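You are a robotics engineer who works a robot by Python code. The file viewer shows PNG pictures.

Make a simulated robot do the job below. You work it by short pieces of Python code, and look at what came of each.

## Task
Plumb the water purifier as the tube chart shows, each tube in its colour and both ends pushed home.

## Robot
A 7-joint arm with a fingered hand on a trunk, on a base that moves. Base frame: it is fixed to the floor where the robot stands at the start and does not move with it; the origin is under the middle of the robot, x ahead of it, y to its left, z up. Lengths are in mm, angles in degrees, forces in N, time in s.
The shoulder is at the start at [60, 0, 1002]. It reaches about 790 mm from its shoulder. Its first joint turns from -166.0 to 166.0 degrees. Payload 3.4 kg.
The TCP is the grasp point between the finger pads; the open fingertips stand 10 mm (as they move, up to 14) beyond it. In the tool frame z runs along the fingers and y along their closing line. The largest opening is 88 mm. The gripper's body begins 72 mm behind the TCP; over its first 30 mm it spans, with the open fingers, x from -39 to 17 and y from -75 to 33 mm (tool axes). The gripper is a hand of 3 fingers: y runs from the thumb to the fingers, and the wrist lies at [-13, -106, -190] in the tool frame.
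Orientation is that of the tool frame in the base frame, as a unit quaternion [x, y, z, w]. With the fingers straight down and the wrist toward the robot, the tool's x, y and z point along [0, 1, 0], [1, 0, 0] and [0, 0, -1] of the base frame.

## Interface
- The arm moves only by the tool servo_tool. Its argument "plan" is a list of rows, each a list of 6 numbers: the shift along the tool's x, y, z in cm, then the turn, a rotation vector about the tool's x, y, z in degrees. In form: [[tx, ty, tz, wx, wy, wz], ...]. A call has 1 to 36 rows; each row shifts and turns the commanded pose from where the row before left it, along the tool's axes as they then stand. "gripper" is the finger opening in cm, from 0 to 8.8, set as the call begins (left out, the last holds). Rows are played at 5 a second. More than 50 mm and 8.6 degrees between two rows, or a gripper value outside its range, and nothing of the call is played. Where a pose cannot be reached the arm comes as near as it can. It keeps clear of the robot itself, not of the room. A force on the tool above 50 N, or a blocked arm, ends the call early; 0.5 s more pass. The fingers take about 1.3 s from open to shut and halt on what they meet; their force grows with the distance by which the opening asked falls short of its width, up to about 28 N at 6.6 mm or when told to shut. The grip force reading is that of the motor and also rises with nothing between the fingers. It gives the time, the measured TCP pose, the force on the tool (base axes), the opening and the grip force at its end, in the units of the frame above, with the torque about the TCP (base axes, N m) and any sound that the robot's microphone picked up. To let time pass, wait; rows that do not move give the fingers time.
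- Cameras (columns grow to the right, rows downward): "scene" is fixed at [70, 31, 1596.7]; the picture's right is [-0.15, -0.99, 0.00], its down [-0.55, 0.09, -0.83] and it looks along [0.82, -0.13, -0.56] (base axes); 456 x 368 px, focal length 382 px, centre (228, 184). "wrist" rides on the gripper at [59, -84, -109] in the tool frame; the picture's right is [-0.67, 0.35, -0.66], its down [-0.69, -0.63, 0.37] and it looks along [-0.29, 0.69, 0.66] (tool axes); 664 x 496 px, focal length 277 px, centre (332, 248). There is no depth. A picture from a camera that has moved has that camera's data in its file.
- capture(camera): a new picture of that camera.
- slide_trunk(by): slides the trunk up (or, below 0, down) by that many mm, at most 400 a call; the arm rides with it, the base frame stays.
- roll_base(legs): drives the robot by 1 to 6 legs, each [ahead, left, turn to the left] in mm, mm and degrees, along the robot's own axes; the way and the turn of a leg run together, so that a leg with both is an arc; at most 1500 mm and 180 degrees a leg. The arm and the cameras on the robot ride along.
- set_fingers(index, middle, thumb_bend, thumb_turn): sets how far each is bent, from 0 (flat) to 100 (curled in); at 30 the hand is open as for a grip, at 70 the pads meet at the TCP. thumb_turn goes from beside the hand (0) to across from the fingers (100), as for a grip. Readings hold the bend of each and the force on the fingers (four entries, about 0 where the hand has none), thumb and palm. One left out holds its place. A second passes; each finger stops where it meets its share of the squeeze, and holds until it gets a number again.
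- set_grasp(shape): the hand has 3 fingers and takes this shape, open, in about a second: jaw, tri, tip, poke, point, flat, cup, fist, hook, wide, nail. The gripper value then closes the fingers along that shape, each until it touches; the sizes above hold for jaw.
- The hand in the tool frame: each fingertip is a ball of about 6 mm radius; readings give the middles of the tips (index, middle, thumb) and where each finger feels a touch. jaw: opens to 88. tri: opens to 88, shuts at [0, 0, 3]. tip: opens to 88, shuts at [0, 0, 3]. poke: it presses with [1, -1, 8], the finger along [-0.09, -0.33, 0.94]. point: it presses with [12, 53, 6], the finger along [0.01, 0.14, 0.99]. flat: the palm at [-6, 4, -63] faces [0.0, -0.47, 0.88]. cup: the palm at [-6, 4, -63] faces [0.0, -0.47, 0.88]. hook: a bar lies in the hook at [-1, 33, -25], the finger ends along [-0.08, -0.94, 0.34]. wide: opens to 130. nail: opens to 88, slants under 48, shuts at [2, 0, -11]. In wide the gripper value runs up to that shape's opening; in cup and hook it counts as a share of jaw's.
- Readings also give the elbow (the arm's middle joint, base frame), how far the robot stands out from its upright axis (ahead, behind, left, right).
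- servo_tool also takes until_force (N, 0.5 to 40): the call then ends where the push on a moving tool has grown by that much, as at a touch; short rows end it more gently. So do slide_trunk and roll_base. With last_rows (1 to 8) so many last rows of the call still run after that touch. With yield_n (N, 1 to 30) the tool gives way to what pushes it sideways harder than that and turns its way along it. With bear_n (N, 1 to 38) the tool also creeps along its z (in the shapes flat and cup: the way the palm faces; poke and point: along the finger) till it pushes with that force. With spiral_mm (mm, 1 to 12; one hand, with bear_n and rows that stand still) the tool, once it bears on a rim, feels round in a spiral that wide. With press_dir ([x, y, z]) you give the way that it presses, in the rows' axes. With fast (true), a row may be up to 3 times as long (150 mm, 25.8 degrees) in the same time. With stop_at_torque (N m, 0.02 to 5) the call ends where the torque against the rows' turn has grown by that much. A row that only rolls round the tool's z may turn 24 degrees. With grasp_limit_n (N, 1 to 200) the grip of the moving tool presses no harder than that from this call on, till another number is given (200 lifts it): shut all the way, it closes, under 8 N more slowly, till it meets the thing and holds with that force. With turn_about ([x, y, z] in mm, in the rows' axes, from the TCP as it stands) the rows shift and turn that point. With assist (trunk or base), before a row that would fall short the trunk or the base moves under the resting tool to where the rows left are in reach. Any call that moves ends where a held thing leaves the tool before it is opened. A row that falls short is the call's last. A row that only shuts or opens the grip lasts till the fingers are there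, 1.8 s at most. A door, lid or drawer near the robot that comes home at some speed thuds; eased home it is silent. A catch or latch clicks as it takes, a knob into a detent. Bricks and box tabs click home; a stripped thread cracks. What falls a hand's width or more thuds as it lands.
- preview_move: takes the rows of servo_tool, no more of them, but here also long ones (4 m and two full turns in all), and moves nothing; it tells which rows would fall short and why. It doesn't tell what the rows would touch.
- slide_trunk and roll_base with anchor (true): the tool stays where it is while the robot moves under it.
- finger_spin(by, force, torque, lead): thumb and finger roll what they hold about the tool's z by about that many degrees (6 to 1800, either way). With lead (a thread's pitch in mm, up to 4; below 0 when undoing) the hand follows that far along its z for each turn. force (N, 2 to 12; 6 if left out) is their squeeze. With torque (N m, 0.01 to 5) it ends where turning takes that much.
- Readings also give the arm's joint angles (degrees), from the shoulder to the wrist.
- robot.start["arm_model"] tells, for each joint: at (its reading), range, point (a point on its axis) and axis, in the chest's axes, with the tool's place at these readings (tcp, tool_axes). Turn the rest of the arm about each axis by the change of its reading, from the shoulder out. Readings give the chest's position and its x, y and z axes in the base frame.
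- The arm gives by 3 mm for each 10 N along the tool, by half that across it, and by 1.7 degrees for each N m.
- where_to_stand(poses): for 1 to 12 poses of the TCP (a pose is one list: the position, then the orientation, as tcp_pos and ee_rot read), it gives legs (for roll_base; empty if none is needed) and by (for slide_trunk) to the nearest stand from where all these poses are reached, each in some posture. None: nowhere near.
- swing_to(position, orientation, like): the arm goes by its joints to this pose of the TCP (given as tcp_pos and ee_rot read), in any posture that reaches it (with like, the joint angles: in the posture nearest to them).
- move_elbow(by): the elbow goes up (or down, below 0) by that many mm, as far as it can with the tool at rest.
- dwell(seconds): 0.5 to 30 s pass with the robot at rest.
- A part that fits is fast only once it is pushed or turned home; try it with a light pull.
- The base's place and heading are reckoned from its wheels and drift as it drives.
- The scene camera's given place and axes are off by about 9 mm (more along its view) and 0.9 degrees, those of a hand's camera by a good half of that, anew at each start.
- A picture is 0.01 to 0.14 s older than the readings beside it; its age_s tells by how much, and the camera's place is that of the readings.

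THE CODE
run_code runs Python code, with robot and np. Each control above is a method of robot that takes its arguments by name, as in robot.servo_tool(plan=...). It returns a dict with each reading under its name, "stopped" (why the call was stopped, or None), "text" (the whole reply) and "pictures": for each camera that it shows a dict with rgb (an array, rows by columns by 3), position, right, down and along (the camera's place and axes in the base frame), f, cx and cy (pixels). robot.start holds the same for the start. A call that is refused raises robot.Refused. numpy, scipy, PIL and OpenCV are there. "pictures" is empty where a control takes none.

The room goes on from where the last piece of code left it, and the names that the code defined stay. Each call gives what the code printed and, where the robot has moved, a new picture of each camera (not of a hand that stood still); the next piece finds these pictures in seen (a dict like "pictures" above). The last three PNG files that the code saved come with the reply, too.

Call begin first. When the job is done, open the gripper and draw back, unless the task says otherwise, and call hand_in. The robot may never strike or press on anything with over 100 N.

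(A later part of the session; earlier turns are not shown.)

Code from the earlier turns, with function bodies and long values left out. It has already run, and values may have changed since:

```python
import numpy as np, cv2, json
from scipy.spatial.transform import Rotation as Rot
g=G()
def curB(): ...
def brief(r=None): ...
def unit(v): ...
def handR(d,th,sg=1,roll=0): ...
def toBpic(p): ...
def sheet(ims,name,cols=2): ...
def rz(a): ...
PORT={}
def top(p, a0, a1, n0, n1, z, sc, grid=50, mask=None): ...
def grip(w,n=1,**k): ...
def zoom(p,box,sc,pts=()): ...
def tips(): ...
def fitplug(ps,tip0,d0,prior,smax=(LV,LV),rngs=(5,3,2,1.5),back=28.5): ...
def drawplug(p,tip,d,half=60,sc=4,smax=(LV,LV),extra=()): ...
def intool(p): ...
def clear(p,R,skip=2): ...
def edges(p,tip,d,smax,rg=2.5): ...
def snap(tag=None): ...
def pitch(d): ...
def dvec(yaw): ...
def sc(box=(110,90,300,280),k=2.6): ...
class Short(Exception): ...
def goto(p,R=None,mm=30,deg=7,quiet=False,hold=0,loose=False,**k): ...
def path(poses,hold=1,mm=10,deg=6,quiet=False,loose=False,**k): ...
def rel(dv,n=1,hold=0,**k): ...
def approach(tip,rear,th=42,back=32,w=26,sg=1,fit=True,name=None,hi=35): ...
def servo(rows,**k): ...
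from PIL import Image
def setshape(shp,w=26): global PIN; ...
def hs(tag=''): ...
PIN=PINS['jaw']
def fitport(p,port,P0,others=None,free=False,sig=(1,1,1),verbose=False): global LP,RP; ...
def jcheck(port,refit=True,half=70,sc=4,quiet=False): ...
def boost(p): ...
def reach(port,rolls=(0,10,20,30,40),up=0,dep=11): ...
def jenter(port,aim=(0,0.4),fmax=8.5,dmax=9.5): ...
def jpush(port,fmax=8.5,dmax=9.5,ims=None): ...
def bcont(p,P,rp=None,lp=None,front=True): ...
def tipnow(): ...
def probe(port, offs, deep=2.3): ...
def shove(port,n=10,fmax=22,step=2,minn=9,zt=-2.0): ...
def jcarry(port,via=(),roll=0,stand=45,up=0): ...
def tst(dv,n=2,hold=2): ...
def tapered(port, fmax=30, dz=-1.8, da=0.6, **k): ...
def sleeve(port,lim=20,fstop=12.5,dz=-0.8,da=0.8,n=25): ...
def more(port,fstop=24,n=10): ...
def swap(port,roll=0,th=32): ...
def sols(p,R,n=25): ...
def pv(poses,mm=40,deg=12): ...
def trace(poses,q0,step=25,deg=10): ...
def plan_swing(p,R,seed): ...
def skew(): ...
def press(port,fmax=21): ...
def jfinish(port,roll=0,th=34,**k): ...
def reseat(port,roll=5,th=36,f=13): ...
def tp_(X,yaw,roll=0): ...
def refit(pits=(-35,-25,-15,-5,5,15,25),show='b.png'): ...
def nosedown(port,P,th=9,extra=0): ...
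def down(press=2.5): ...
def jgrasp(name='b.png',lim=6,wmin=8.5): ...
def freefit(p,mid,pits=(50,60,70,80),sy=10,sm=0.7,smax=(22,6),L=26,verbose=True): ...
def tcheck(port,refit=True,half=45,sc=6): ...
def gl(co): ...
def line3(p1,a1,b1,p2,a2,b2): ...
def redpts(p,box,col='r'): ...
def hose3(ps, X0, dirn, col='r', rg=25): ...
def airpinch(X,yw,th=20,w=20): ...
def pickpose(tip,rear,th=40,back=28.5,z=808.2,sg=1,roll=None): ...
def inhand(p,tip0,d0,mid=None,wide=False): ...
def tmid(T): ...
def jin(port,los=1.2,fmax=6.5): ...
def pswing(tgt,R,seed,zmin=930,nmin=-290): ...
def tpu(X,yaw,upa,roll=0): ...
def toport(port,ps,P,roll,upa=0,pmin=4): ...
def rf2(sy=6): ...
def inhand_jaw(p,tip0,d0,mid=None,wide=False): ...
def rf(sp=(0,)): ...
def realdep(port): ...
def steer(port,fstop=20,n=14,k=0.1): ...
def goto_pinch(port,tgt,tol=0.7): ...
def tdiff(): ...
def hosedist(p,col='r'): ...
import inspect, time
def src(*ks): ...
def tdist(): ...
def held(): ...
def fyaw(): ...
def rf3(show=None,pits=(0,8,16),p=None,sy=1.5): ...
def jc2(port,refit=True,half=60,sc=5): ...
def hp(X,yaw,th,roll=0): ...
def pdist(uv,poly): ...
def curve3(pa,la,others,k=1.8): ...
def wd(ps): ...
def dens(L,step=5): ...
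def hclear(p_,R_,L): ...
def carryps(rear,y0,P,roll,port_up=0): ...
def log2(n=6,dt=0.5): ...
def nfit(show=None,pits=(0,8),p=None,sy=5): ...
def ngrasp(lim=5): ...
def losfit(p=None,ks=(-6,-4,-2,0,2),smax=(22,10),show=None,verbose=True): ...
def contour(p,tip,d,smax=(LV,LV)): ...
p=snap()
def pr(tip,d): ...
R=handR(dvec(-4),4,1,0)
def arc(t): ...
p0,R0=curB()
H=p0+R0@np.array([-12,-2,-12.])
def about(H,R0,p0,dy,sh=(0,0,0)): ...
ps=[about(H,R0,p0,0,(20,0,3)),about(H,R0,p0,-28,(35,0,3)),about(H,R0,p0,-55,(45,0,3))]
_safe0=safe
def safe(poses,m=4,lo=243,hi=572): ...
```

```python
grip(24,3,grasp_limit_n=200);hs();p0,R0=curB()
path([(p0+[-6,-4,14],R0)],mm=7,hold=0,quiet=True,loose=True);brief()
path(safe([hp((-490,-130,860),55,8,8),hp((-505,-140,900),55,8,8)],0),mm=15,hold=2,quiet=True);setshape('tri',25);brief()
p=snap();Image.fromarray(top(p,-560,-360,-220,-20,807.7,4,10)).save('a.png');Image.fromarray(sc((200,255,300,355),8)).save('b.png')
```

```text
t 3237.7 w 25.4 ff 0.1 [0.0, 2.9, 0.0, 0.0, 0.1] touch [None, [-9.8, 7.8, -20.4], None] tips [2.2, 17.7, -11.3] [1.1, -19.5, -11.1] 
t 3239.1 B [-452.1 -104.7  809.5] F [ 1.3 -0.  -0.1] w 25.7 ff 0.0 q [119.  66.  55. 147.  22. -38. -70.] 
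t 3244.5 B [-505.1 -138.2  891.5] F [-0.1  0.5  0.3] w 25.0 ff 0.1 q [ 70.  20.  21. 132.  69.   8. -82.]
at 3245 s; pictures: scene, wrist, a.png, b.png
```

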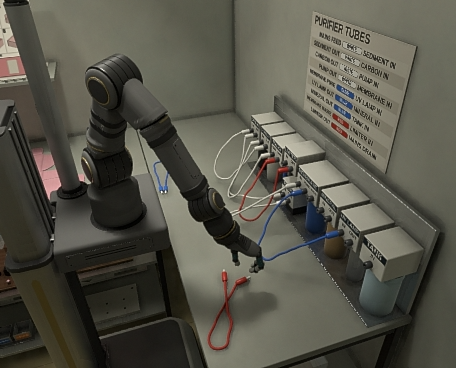

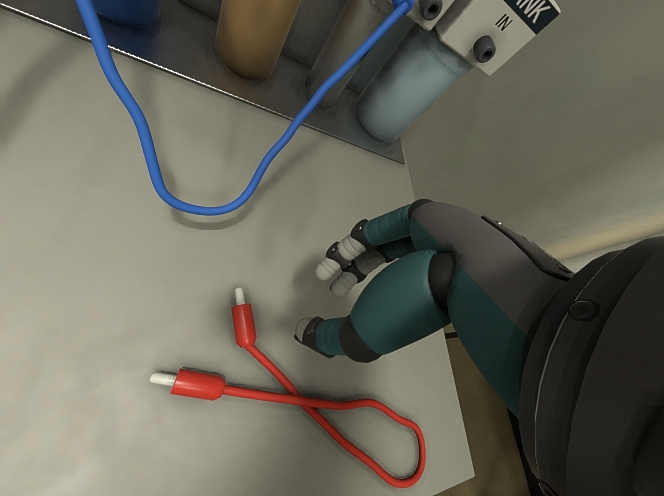

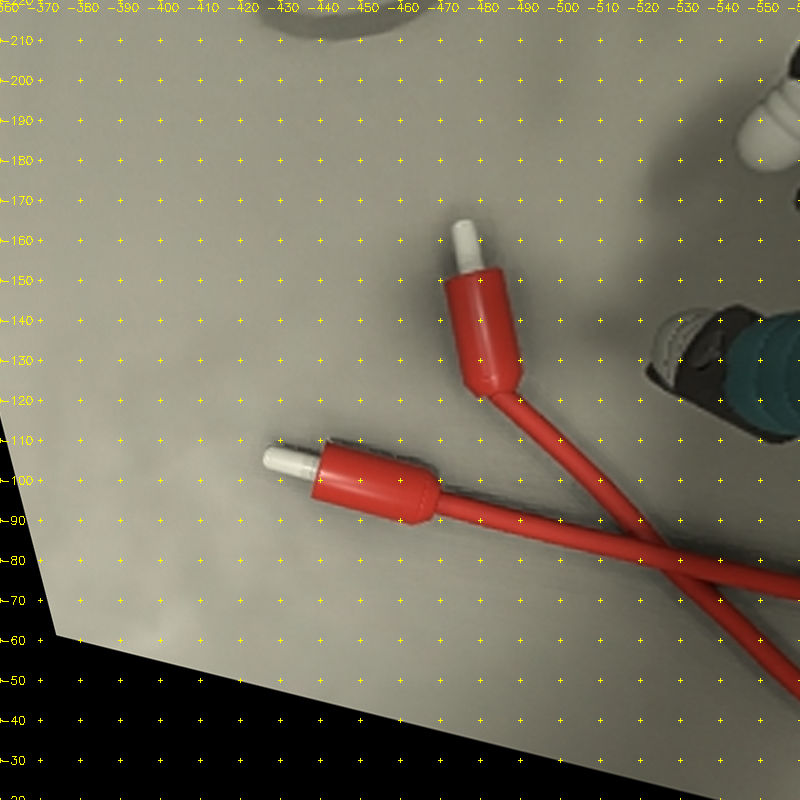

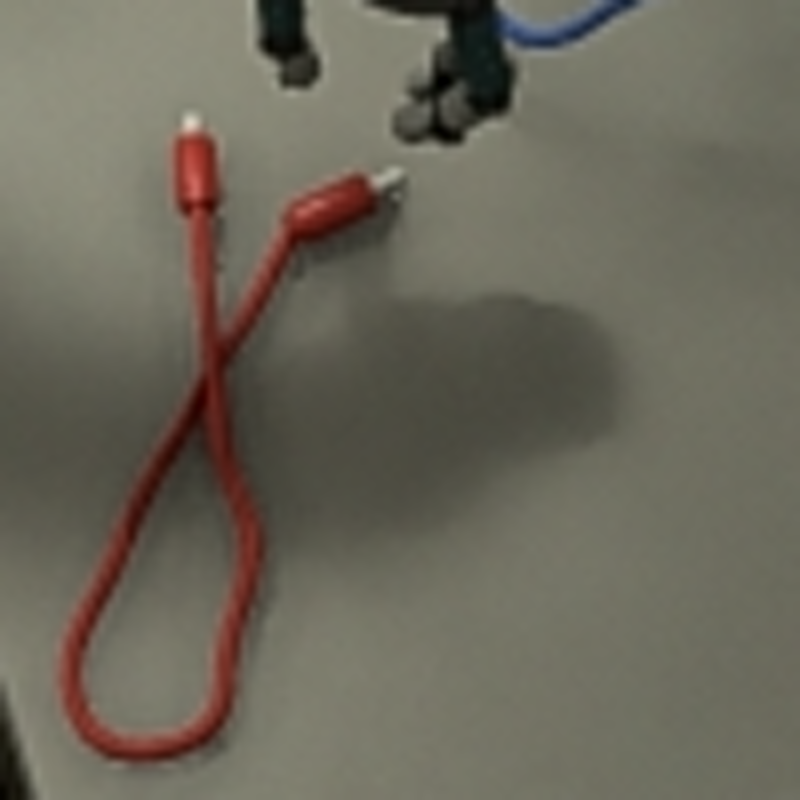

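```python
tip=(-425.5,-106);rear=(-469,-94)
try: approach(tip,rear,th=12.5,back=25.5,name='c.png',hi=25,w=24)
except Short as ex: print('SHORT',ex)
g.dir=unit([np.cos(np.radians(12)),0,np.sin(np.radians(12))]);g.tip=PIN+g.dir*25.5
P=np.array([-393.4,-365.9,959.0])
def mwps(): return [tpu((-445,-125,850),75,15,4),tpu((-455,-175,920),60,32,10),tpu((-425,-250,985),25,35,10),tpu(P+[-3,65,22],3,30,10),tpu(P+[0,30,8],0,15,10)]
ps=mwps();print(wd(ps));safe(ps,2);pv(ps+[tpu(P+[0,-9,0],0,0,10)],30,8);print(clear(*tpu(P+[0,-7,0],0,3,10)),clear(*tpu(P+[0,-3,0],0,12,10)))
```

```text
clear (35.2, 5, 'table') (60.2, 5, 'table')
t 3246.8 B [-450.5 -100.5  823.3] F [-0.4  0.4 -1. ] w 25.7 ff 0.1 q [  84.   36.   20.  140.  112.   28. -160.] 
fit [-424.2 -107.3  807.6] [ 55.9 -12.7  -0.3] 5.6
[326, 352, 260, 275, 352]
every row is in reach
fingertips at the last pose, as now bent (base frame): [[874.0, -302.0, 956.0], [871.0, -286.0, 953.0], [908.0, -287.0, 962.0]]
(6.6, 3, 25) (1.9, 3, 25)
at 3247 s; pictures: scene, wrist, c.png
```

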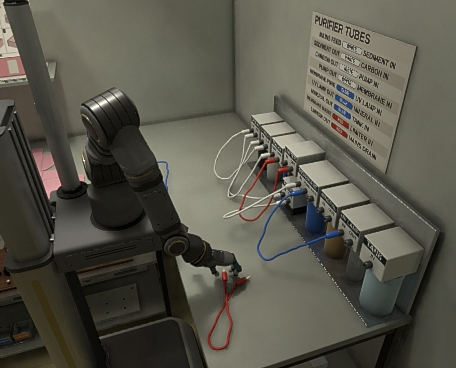

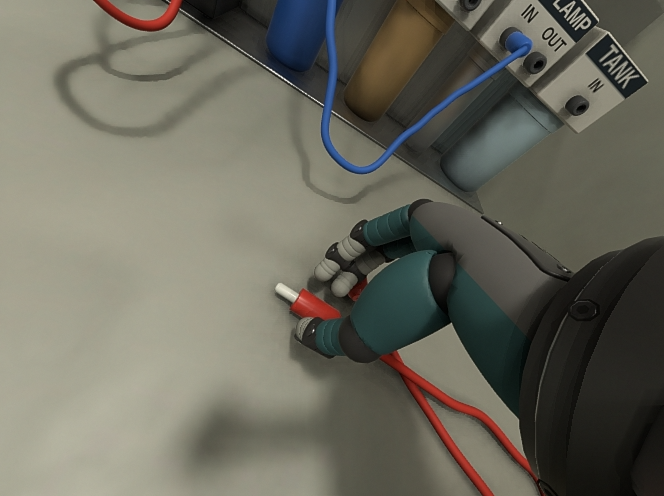

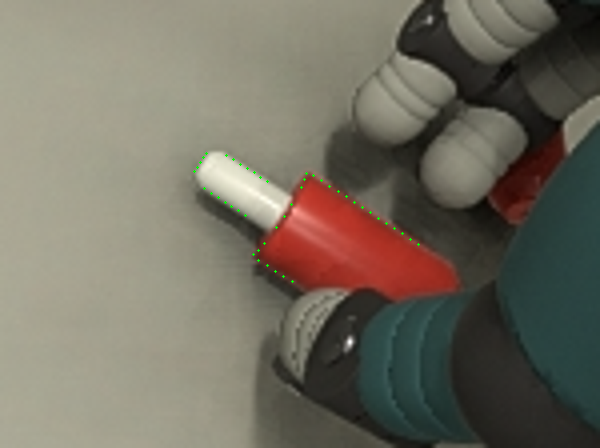

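```python
def tfit(p,tip,d,wide=False,sy=3.0):
    g.far=True
    try:
        q_=boost(intool(p));mid=g.jmid;jy=0.6*np.sin(fyaw())+0.4*d[1];L=(tip-mid)@d;res=[];p0_=pitch(d)
        def pr(t_,d_):
            c=t_+d_*((mid-t_)@d_);return np.concatenate([(c-mid)/np.array([.6,.6,.8]),[(d_[1]-jy)*57.3/sy]])
        for dp in ((0,-7,6,-15) if not wide else (0,-8,8,-16,-24,16,-32)):
            a=np.radians(p0_+dp);d0=unit([np.cos(a),jy,np.sin(a)])
            t1,d1,c=fitplug([q_],mid+d0*L,d0,pr,smax=(20,4),rngs=(3,2,1.5))
            e,gm=edges(q_,t1,d1,(20,4),rg=0.8);c+=np.sum(1-np.clip(gm/30,0,1));res.append((c,t1,d1))
            if c<11 and not wide: break
        c,t1,d1=min(res,key=lambda x:x[0]);return t1,d1,c
    finally: g.far=False
def tf(show=None,wide=False):
    p=snap();t_,d_,g.c=tfit(p,g.tip,g.dir,wide)
    if g.c<22: g.tip,g.dir=t_,d_
    print('tf',t_,'pitch',pitch(d_),'yaw',round(d_[1]*57.3,1),'fyaw',round(fyaw()*57.3,1),'c',round(g.c,1),'td',tdist(),'w',g.r['gripper_width'],g.r['finger forces'][:5],'t',g.r['time'])
    g.far=True;im=drawplug(intool(p),t_,d_,half=50,sc=5,smax=(20,4));g.far=False
    if show: Image.fromarray(im).save(show)
    return im
ok=jgrasp(lim=9,wmin=4);print(ok,tdist());t0=time.time();tf('a.png');print(time.time()-t0)
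```

```text
[-0.8  1.4  0.4] [809.5 807.3 809.7]
down t 3249.6 w 25.3 ff 0.1 [0.1, 2.5, 0.0, 0.1, 0.0] touch [None, [-11.1, 16.5, 10.1], None] tips [7.5, 18.1, 4.3] [0.1, -18.4, 1.3] stopped in row 7: the force on the tool changed by as much as was asked; the commanded pose now lies on the row's line, as far along as the tool got
shut t 3251.3 w 12.2 ff 9.2 [3.8, 5.2, 0.0, 0.1, 8.2] touch [[7.0, 7.2, 4.1], [-8.3, 6.4, 4.2], [-0.5, -7.1, 3.0]] tips [7.7, 11.0, 2.8] [0.0, -12.0, 2.1] 
on table: tip [24.  -0.4 10.4] pitch 12.9 yaw 0.9 c 3.3
touch [ 6.6  7.3  4.4 -7.   5.7  2.8 -0.3 -8.2  3.1] yaw 6.7 mid [-0.3 -0.9  3.4] axis there [-0.6 -0.8  4.8]
inhand [23.5 -0.2 11.2] 14.7 c 2.1 w 11.3 ff 9.1
True 22.8
tf [22.9  0.5 12.1] pitch 17.6 yaw 3.7 fyaw 1.8 c 4.3 td 22.8 w 11.3 [3.1, 4.5, 0.0, 0.0, 7.6] t 3253.2
1.8009870052337646
at 3253 s; pictures: scene, wrist, b.png, a.png
```

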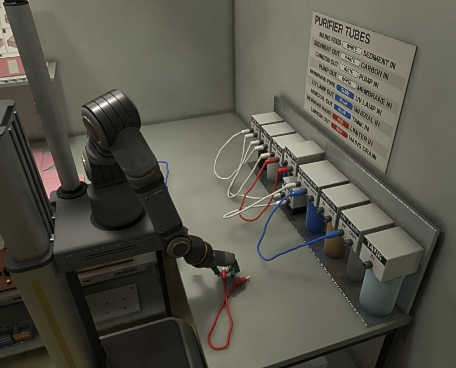

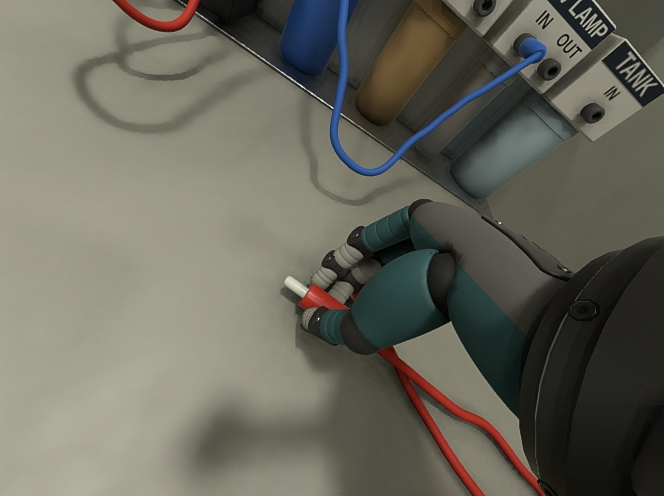

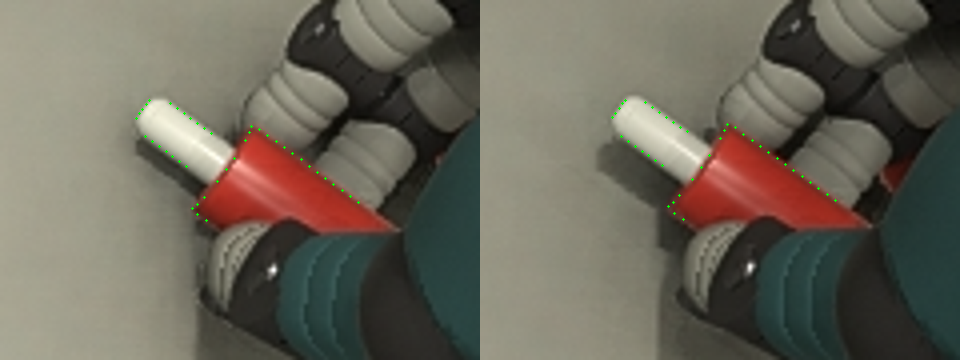

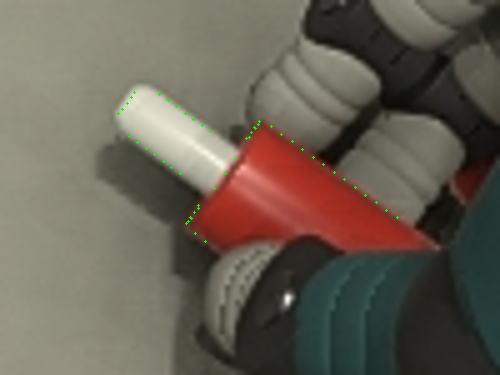

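```python
g.tip=np.array([23.5,-0.2,11.2]);g.dir=unit(g.tip-g.jmid);ps=mwps()
path(safe(ps[:3],2),mm=14,deg=5,hold=0,quiet=True);im1=tf()
if held() and 0<pitch(g.dir)<28:
    ps=mwps();path(safe(ps[3:],2),mm=12,deg=5,hold=1,quiet=True);im2=tf();brief()
    print(fitport(g.last,'Mw',P,sig=(2,2,2),verbose=True)[0]);sheet([im1,im2],'a.png',2)
else: sheet([im1],'a.png',1)
```

```text
tf [23.2 -0.5 12.2] pitch 16.9 yaw 1.6 fyaw -1.1 c 6.6 td 22.4 w 11.2 [2.9, 4.8, 0.0, 0.1, 7.6] t 3257.3
tf [22.4 -0.1 12.7] pitch 17.7 yaw 3.1 fyaw 3.6 c 4.8 td 23.1 w 12.7 [2.8, 5.3, 0.1, 0.1, 7.6] t 3262.7
t 3262.7 B [-394.6 -310.7  965.2] F [ 0.3  0.1 -0.1] w 12.7 ff 9.4 q [-21.  20. -34. 123. 117. -14. -30.] 
fitport ['Mw', 'Mp', 'Ni'] [-393.7 -366.7  959.5] [0.1 0. ] 7.8 59 of 72
[-393.7 -366.7  959.5]
at 3263 s; pictures: scene, wrist, a.png
```

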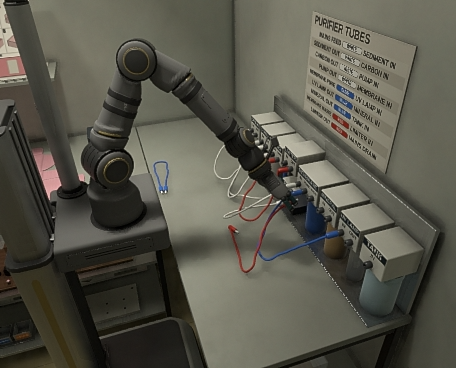

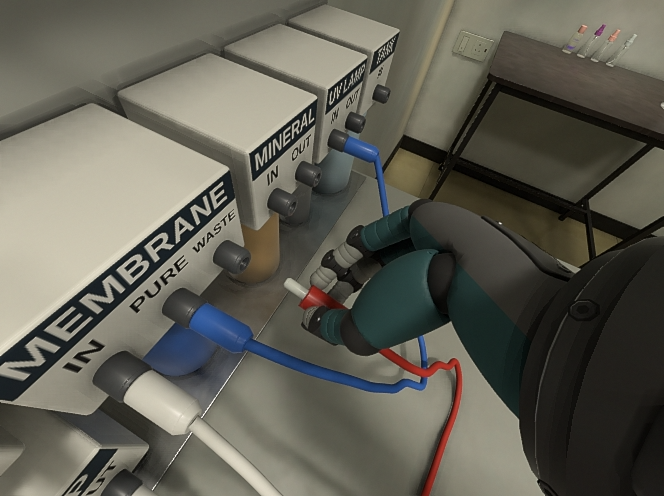

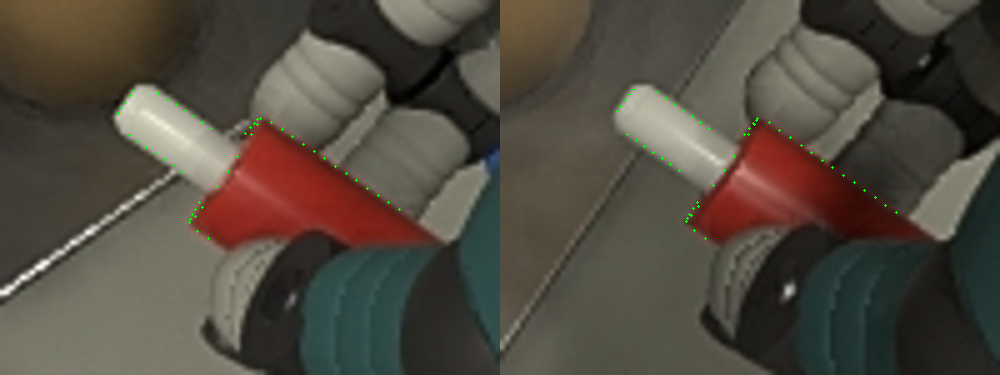

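```python
g.P=np.array([-393.7,-366.6,959.3]);g.P0=g.P.copy();g.tip=np.array([23.0,-0.3,11.8]);g.dir=unit(g.tip-g.jmid);g.jyaw=g.dir[1]
goto(*tpu(g.P+[0.5,13,1.5],0,4,8),mm=7,deg=4,hold=1,quiet=True);im=jcheck('Mw');Image.fromarray(im).save('b.png')
if held() and g.c<14 and 3<pitch(g.dir)<26: ok=jin('Mw',los=1.5,fmax=6.5);print(ok,g.dep)
hs()
```

```text
off [ 1.9 12.9  1.9] dir [-1.4  6.4] | hand [23.2 -0.4 11.4] 13.7 c 13.4 | P [-393.9 -366.3  959. ] 4.7 | F [ 0.5 -0.4  0.2] ff 9.0 w 12.7 
   ** 3267.4 heard: thud
off [-0.4 12.   1.5] dir [0.2 5.3] | hand [19.3 -0.   9.9] 15.1 c 31.8 | P [-392.9 -366.2  958.5] 7.1 | F [0.6 0.6 0.3] ff 0.8 w 0.0 ['heard: thud']
lost
False 12.902379363474836
 t 3267.4 w 0.0 ff 0.8 [0.0, 0.0, 0.0, 0.0, 0.1] touch None tips [7.3, 6.5, 3.8] [-0.3, -6.3, 1.7] stopped in row 4: the held thing left the tool; the commanded pose is now the measured one
at 3267 s; pictures: scene, wrist, b.png
```

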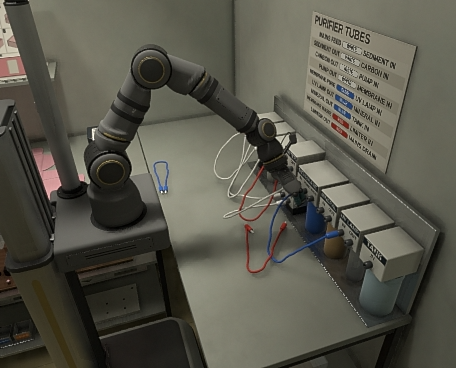

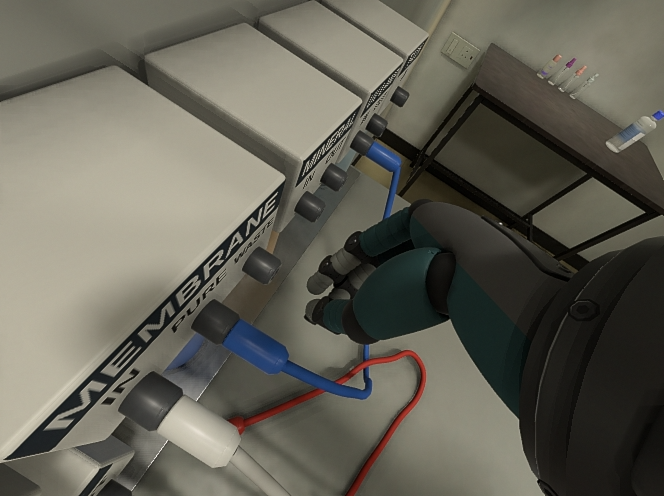

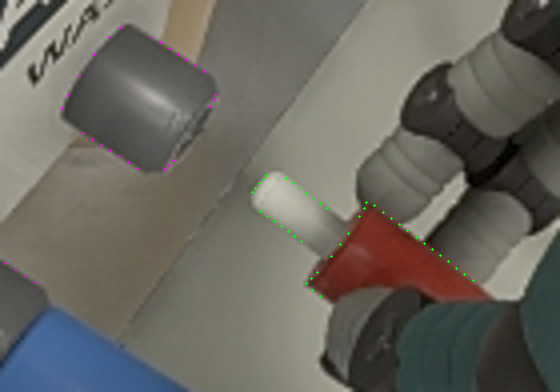

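```python
g.falls.append('red at Mw 15cm');grip(25,1,grasp_limit_n=200)
path(safe([hp((-400,-270,985),5,20,8),hp((-420,-215,960),40,12,12)]),mm=20,hold=2,quiet=True);brief()
p1=snap();Image.fromarray(top(p1,-520,-220,-380,-80,805,3.2,20)).save('a.png');Image.fromarray(sc((215,180,335,290),7)).save('b.png')
```

```text
t 3271.3 B [-422.4 -215.2  962.1] F [ 0.8 -0.6  0.1] w 24.4 ff 0.2 q [  58.    8.   31.  129.  165.  -17. -140.]
at 3271 s; pictures: scene, wrist, a.png, b.png
```

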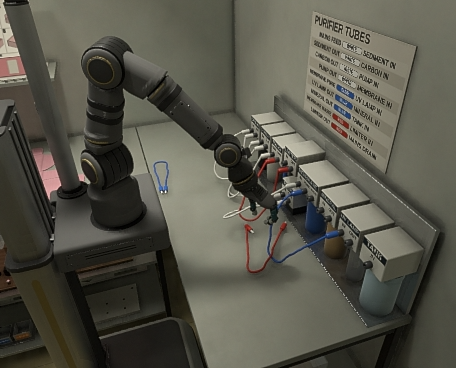

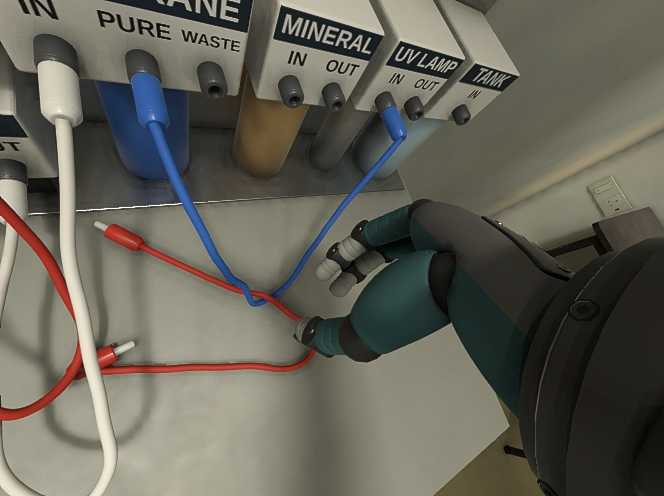

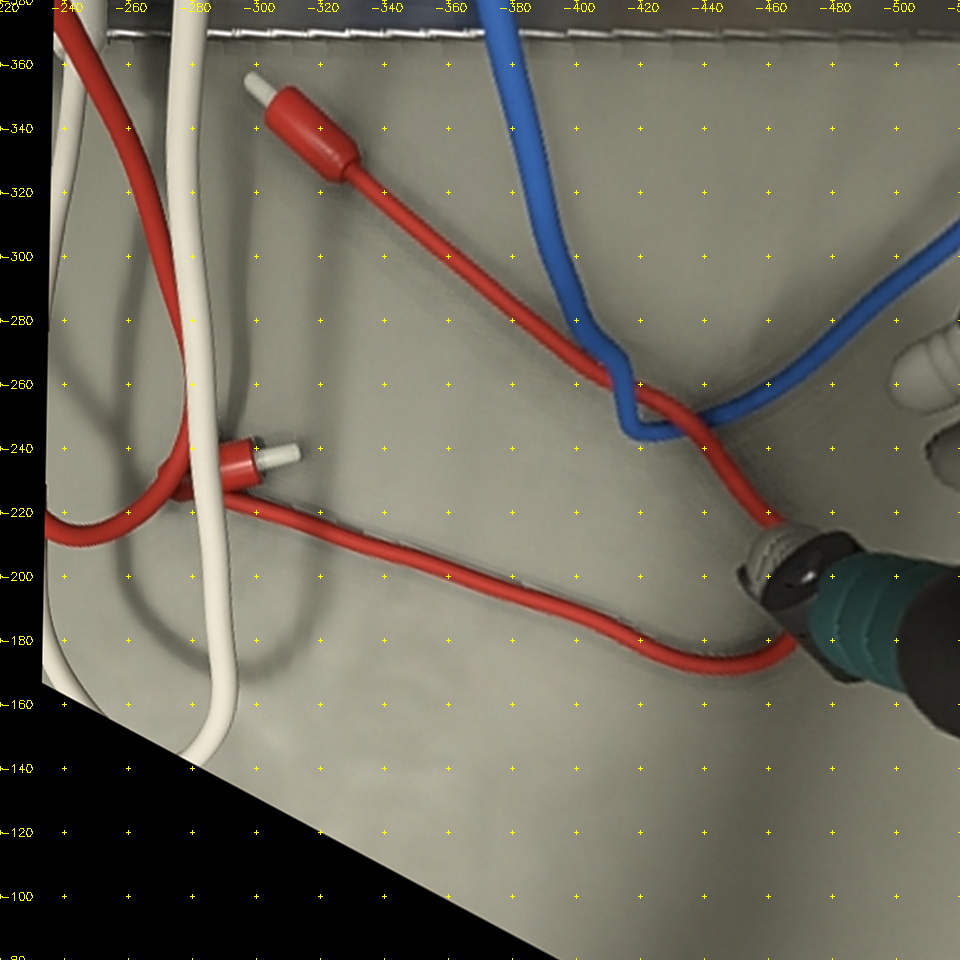

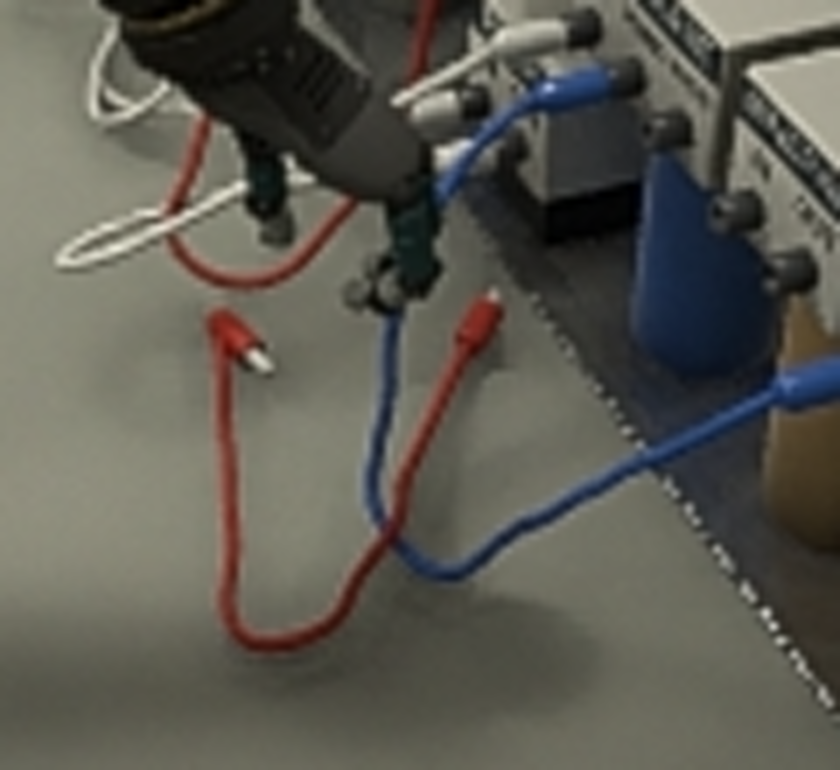

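```python
t=hp((-520,-200,950),5,12,5);print(pswing(t[0],t[1],[35,15,20,120,-60,40,120],zmin=900));p2=snap()
Image.fromarray(cv2.resize(p2['rgb'],None,fx=1.5,fy=1.5,interpolation=cv2.INTER_CUBIC)).save('a.png');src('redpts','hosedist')
```

```text
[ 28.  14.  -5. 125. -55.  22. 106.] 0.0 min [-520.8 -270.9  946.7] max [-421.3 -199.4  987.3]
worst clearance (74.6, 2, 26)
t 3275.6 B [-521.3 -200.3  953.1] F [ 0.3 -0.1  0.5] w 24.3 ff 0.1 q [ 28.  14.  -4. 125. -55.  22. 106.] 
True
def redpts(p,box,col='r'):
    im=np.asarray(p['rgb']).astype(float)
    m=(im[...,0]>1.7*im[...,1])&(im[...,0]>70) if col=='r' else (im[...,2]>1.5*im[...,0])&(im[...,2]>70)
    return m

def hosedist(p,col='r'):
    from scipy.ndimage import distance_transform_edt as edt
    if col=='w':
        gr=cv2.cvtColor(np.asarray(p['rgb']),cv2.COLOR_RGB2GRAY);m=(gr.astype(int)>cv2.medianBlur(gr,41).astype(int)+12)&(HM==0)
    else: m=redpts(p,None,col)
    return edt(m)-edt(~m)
at 3276 s; pictures: scene, wrist, a.png
```

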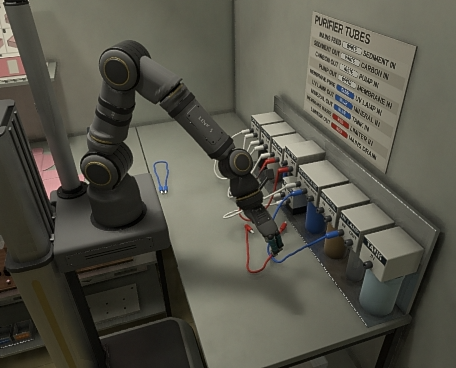

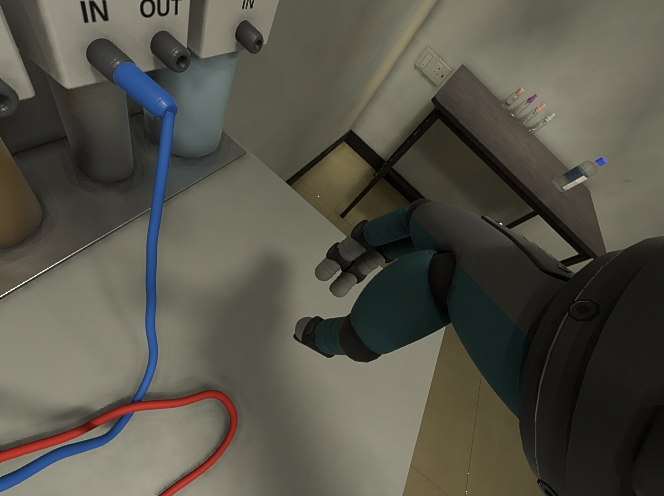

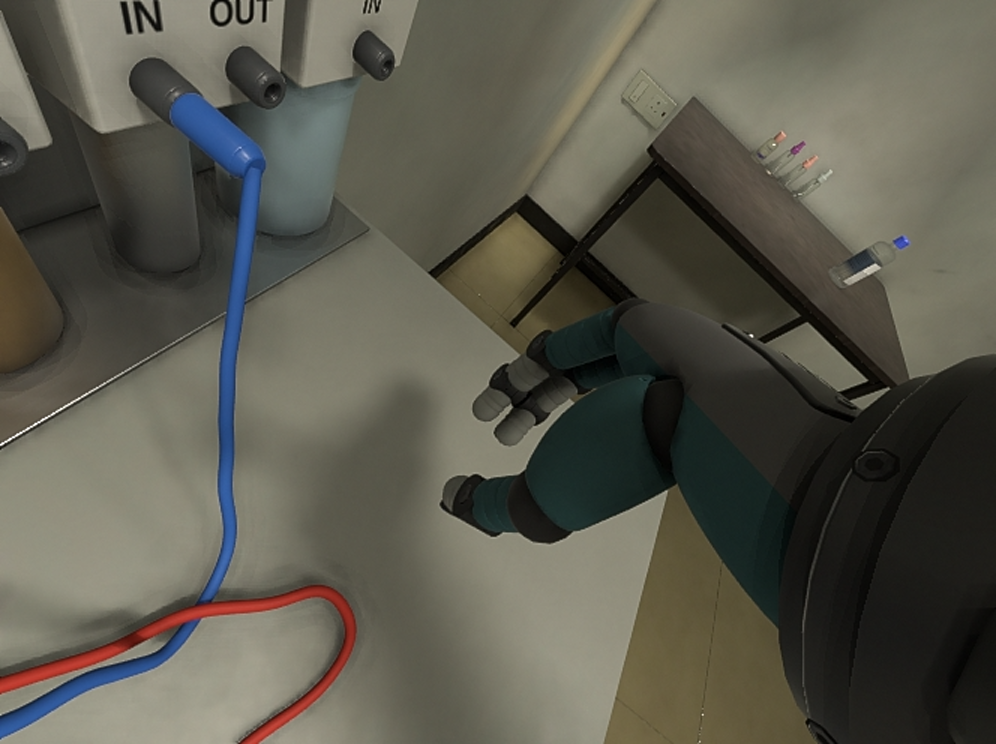

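```python
S=toBpic(robot.capture(camera='scene')['pictures']['scene'])
l2=[(100,423),(133,407),(165,404),(195,398),(213,394),(228,402),(234,418),(228,440),(210,462),(185,482)]
l1=[(140,247),(190,270),(235,289),(262,294),(280,305),(297,318),(310,335),(314,352),(300,365),(280,368),(240,367),(180,368)]
X=curve3(p2,l2,[(p1,l1)],k=1);print()
ls=[(215+u/7,180+v/7) for u,v in [(465,345),(420,440),(398,520),(365,570),(335,620),(305,638),(275,645),(240,630),(228,580),(226,450)]]
X=curve3(p2,l2,[(S,ls)],k=1)
```

```text
[-416.6 -254.4  822.1] 0.0
[-432.5 -246.1  814.5] 0.0
[-444.6 -230.1  820.5] 0.1
[-459.  -215.1  811.5] 0.0
[-469.4 -204.7  802.1] 2.1
[-471.4 -190.2  802.5] 1.2
[-463.8 -180.6  816.6] 0.0
[-448.9 -182.5  854.1] 0.0
[-433.3 -174.5  804.6] 0.0
[-425.8 -200.7  913.7] 0.2

[-414.8 -256.1  802.3] 4.7
[-432.1 -246.8  802.1] 2.5
[-444.8 -230.1  802. ] 3.3
[-459.6 -214.6  802.1] 2.2
[-469.3 -204.8  802.6] 0.0
[-470.7 -191.1  808.9] 0.1
[-463.4 -181.3  820.5] 0.0
[-449.  -182.3  853.1] 0.0
[-434.9 -186.9  866.9] 0.0
[-421.5 -192.1  864.6] 0.0
at 3276 s; pictures: none, as the robot has not moved
```

```python
setshape('tip',20)
path(safe([hp((-475,-190,870),0,3,0),hp((-470,-197,818),0,3,0)]),mm=15,hold=2,quiet=True);im0=zoom(snap(),(220,240,380,350),5)
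rel([0,0,-14],10,0,until_force=2.2);brief()
grip(0,3,grasp_limit_n=7);print(tdist(),tips()[[0,2]]);im1=zoom(snap(),(220,240,380,350),5);sheet([im0,im1],'a.png',2)
```

```text
t 3283.4 B [-469.3 -195.2  809.1] F [-1.   0.4  1.8] w 19.4 ff 0.0 q [ 10.  41.  -9. 121. -82.  29. 153.] STOP:stopped in row 10: the force on the tool changed by as much as was asked; the commanded pose now lies on the row's line, as far along as the tool got
6.9 [[-474.1 -198.6  807.4]
 [-467.2 -197.2  807.5]]
at 3285 s; pictures: scene, wrist, a.png
```

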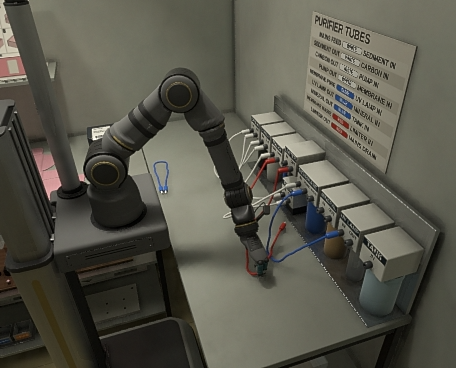

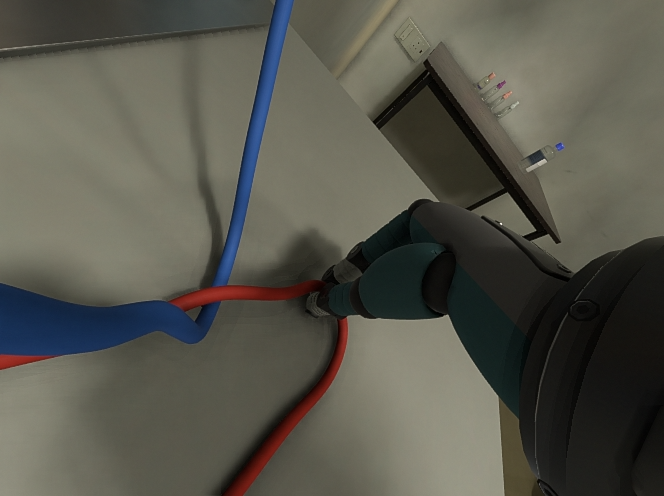

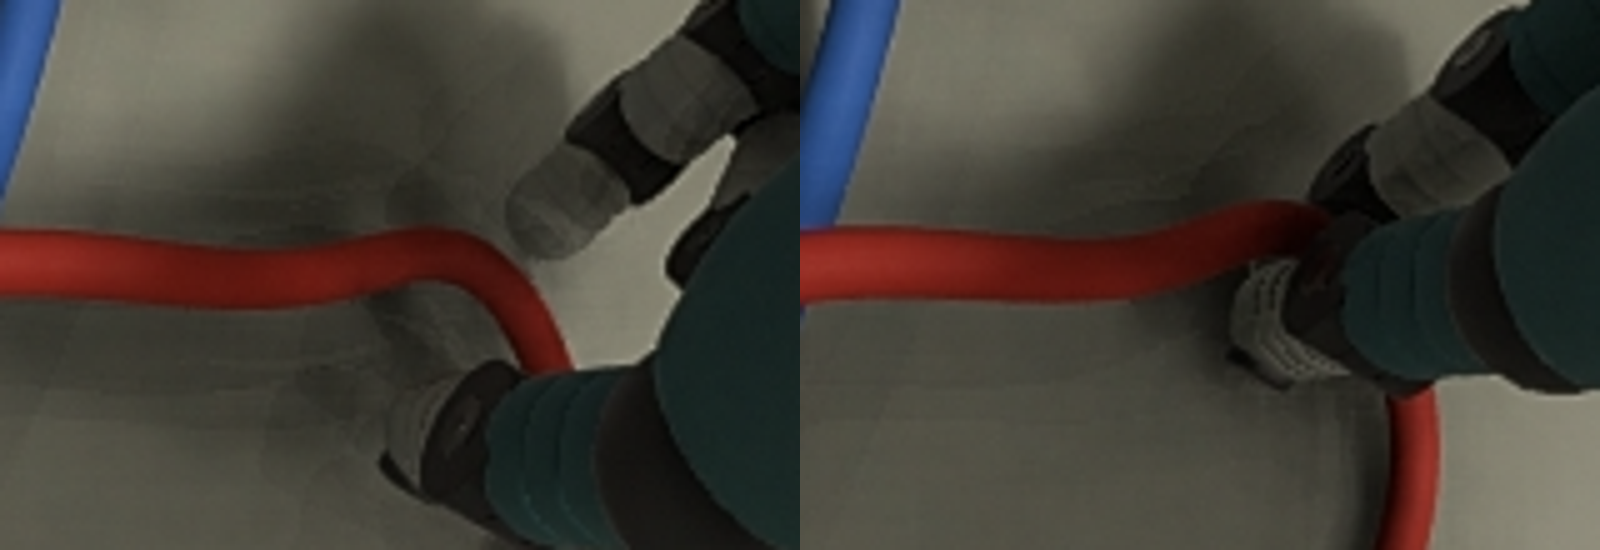

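```python
ps=[hp((-520,-160,850),-8,3,0),hp((-590,-110,880),-12,3,0),hp((-660,-80,870),-10,3,0)]
path(safe(ps),mm=9,hold=1,quiet=True);brief();Image.fromarray(sc((200,200,350,368),5)).save('b.png')
```

```text
t 3291.7 B [-660.1  -79.5  872.5] F [ 0.1 -0.  -0.8] w 0.1 ff 7.0 q [ 37.  34. -18. 116. -74.  17. 121.]
at 3293 s; pictures: scene, wrist, b.png
```

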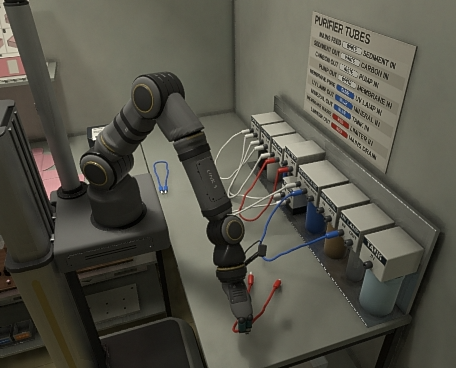

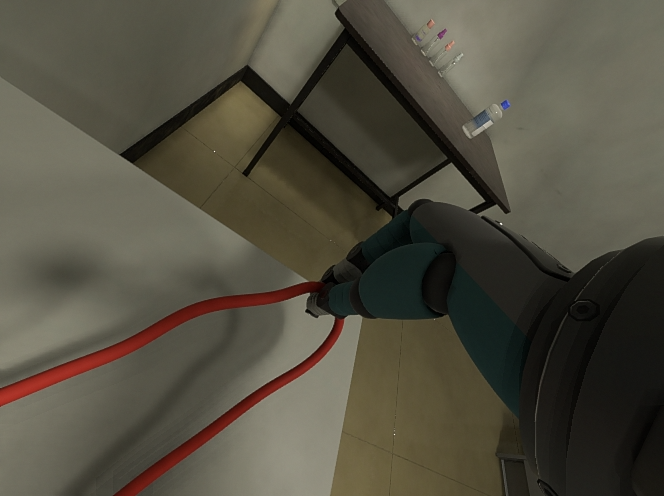

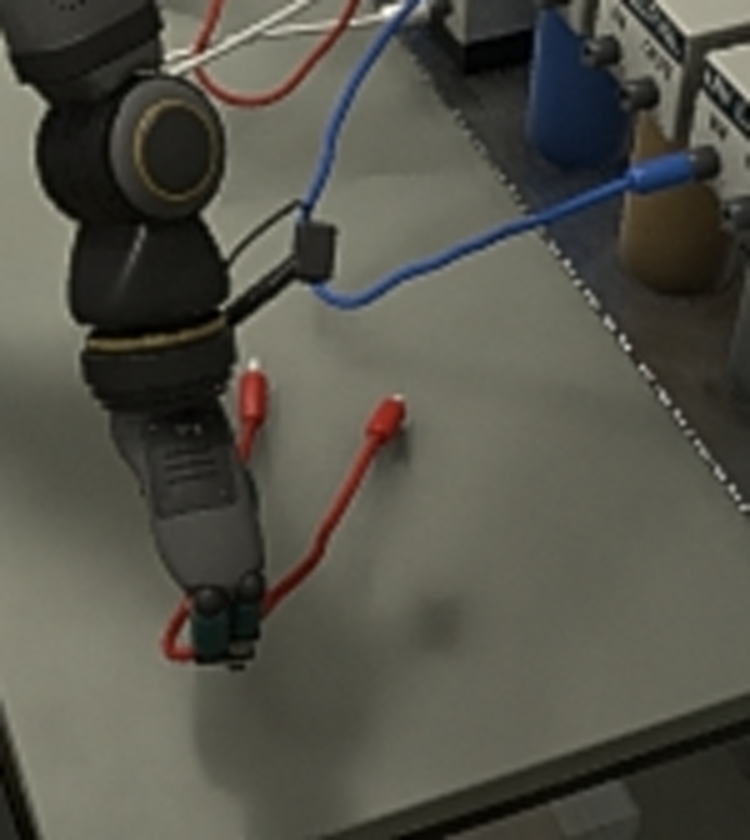

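```python
path(safe([hp((-685,-80,830),-10,3,0),hp((-690,-82,812),-10,3,0)]),mm=10,hold=0,quiet=True)
grip(24,2,grasp_limit_n=200);rel([0,0,60],3,0);setshape('nail',26)
path(safe([hp((-590,-150,900),30,5,0),hp((-575,-200,880),60,8,0)]),mm=20,hold=2,quiet=True);brief()
p=snap();Image.fromarray(top(p,-620,-420,-280,-80,807.7,4,10)).save('a.png')
```

```text
t 3305.2 B [-576.4 -199.1  870.8] F [-0.  -0.1 -1.2] w 26.1 ff 0.1 q [  86.   42.   37.  113. -158.   -2.  128.]
at 3305 s; pictures: scene, wrist, a.png
```

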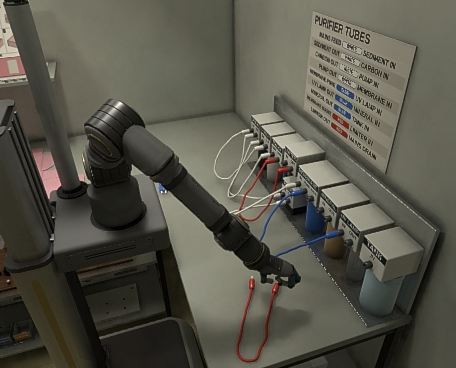

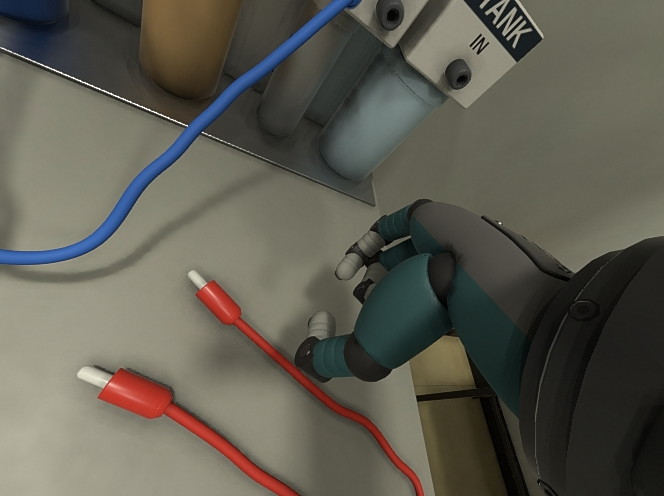

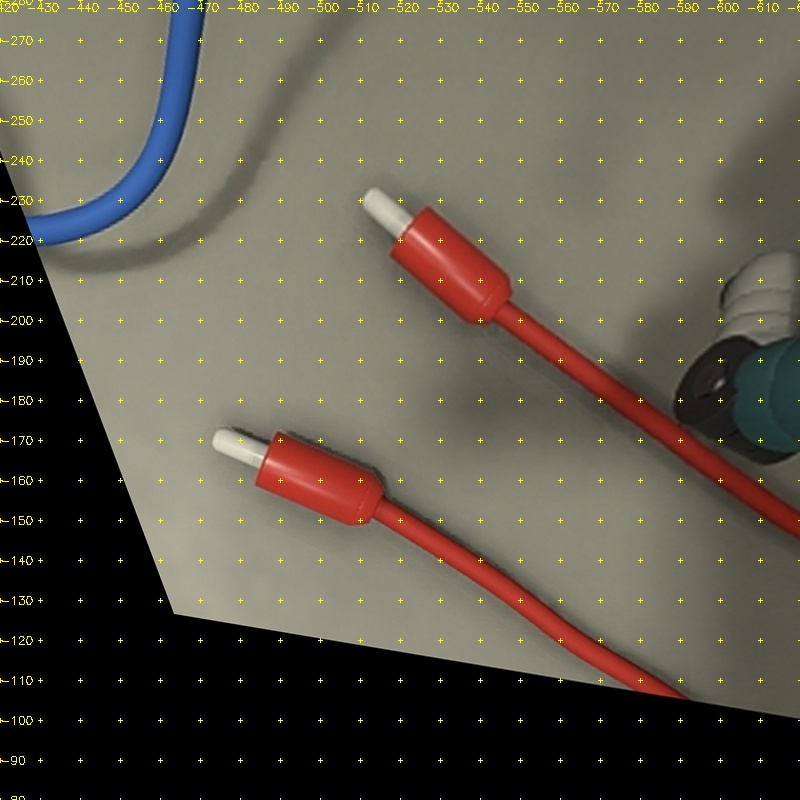

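```python
t=hp((-545,-195,880),49,6,0);print(pswing(t[0],t[1],[70,35,25,120,30,10,-50],zmin=850))
tip=(-511.5,-232);rear=(-544.5,-203)
try: approach(tip,rear,th=6,back=27,name='c.png',hi=30,w=26)
except Short as ex: print('SHORT',ex)
PN=np.array([-393.6,-366.4,959.2])+PORT['Ni']-PORT['Mw']
def nps(PN): return [hp((-530,-205,860),48,14,0),hp((-505,-205,925),30,25,0),hp((-470,-255,965),8,22,0),hp(PN+[0,55,-8],-3,14,3)]
ps=nps(PN);print(wd(ps));pv(ps+[hp(PN+[0,20,-12],-3,12,3),hp(PN+[0,18,0],-3,8,3)],30,8)
```

```text
[ 74.  34.  29. 123.  20. -10. -31.] 0.0 min [-576.2 -216.3  868.9] max [-538.6 -195.   876.2]
worst clearance (83.4, 4, 26)
t 3308.7 B [-545.2 -195.2  868.6] F [-0.2  0.1 -0.9] w 26.1 ff 0.1 q [ 72.  34.  28. 123.  16. -10. -27.] 
True
clear (23.3, 5, 'table') (53.3, 5, 'table')
t 3310.5 B [-531.6 -213.5  808.1] F [-0.5 -0.2  0. ] w 26.1 ff 0.1 q [ 67.  47.  26. 118.  19. -20. -31.] 
fit [-510.9 -230.7  807.6] [ 41.9 -39.1  -0.2] 5.1
[336, 288, 317, 404]
every row is in reach
fingertips at the last pose, as now bent (base frame): [[814.0, -305.0, 958.0], [833.0, -289.0, 987.0], [853.0, -299.0, 962.0]]
at 3311 s; pictures: scene, wrist, c.png
```

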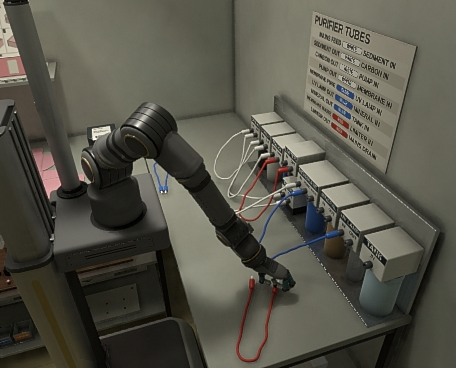

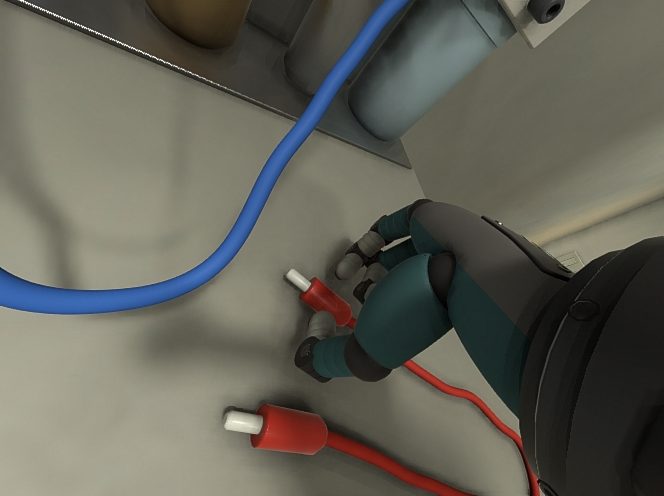

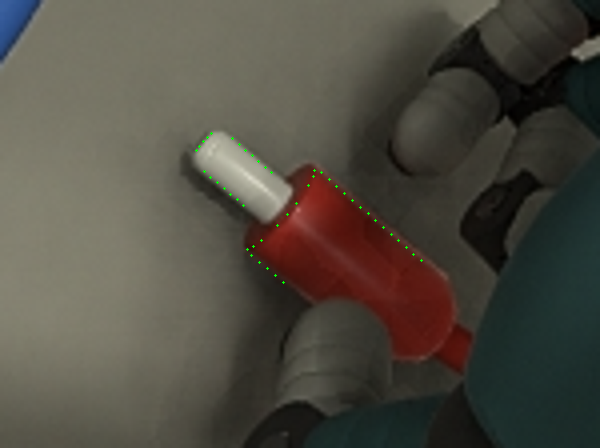

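```python
def nf(show=None,pits=None,sy=4,y0=None,p=None,verbose=True):
    p=p or snap();g.far=True
    try:
        q_=boost(intool(p));mid=g.jmid;jy=g.jyaw if y0 is None else y0;res=[];pt=pitch(g.dir)
        def pr(t_,d_):
            c=t_+d_*((mid-t_)@d_);return np.concatenate([(c-mid)/np.array([.6,.6,.9]),[(d_[1]-jy)*57.3/sy]])
        for a in (pits or (pt,pt-8,pt+8,pt-17,pt+17,pt-27)):
            d0=unit([np.cos(np.radians(a)),jy,np.sin(np.radians(a))])
            t1,d1,c=fitplug([q_],mid+d0*g.L,d0,pr,smax=(22,10),rngs=(4,2.5,1.5));e,gm=edges(q_,t1,d1,(22,10),rg=0.8);c+=np.sum(1-np.clip(gm/30,0,1));res.append((c,t1,d1))
            if c<13 and pits is None: break
        g.c,t_,d_=min(res,key=lambda x:x[0])
        if g.c<24: g.tip,g.dir=t_,d_
        if verbose: print('nf',t_,'pitch',pitch(d_),'yaw',round(d_[1]*57.3,1),'L',round((t_-mid)@d_,1),'c',round(g.c,1),'td',tdist(),g.r['finger forces'][:5],'t',g.r['time'])
        im=drawplug(intool(p),t_,d_,half=55,sc=5,smax=(22,10))
    finally: g.far=False
    if show: Image.fromarray(im).save(show)
    return im
def ngrasp(lim=5):
    tp,d,th,back,sg=g.pl;pp,Rp=pickpose(tp,tp-d,th,back,sg=sg)
    goto(pp+[0,0,6],Rp,mm=4,quiet=True,hold=1)
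    rel([0,0,-10],10,0,until_force=2.5);print(curB()[0]-pp,tips()[[0,2],2]);hs('down')
    servo([[0]*6]*4,gripper=0,grasp_limit_n=lim,bear_n=2.5);hs('shut');print(curB()[0]-pp)
    rel([0,0,16],2,1);T=[]
    for i in range(4):
        t=g.r.get('touch')
        if t and t[0] and t[2]: T.append([t[0],t[2]])
        g.r=robot.dwell(seconds=0.5)
    if not T: print('lost');return False
    T=np.mean(T,0);print('touch',T.ravel());g.jmid=T.mean(0);g.L=back;g.jyaw=-0.03;g.dir=unit([1,-0.03,0.05]);g.tip=g.jmid+g.dir*back
    nf('b.png',pits=(-3,3,9));g.L=(g.tip-g.jmid)@g.dir;g.jyaw=g.dir[1];return True
print(ngrasp(5.5))
```

```text
[-1.2 -1.4 -1.2] [806.  807.8]
down t 3314.1 w 26.3 ff 0.1 [0.0, 1.5, 0.0, 0.0, 0.0] touch [None, [-9.0, 1.0, -20.4], None] tips [2.0, 18.2, -9.9] [0.3, -19.2, -12.0] stopped in row 10: the force on the tool changed by as much as was asked; the commanded pose now lies on the row's line, as far along as the tool got
shut t 3316.3 w 10.0 ff 5.2 [6.1, 0.0, 0.0, 0.0, 6.6] touch [[3.3, 5.5, -9.8], None, [1.2, -8.4, -10.8]] tips [3.6, 8.9, -10.2] [1.4, -13.7, -12.8] 
[-1.6 -0.9 -1.5]
touch [  2.9   5.7 -10.9   1.6  -8.8 -12.2]
nf [28.7 -3.6 -6.8] pitch 7.8 yaw -2.9 L 26.9 c 18.1 td 22.6 [4.4, 0.0, 0.0, 0.0, 4.5] t 3319.3
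True
at 3319 s; pictures: scene, wrist, b.png
```

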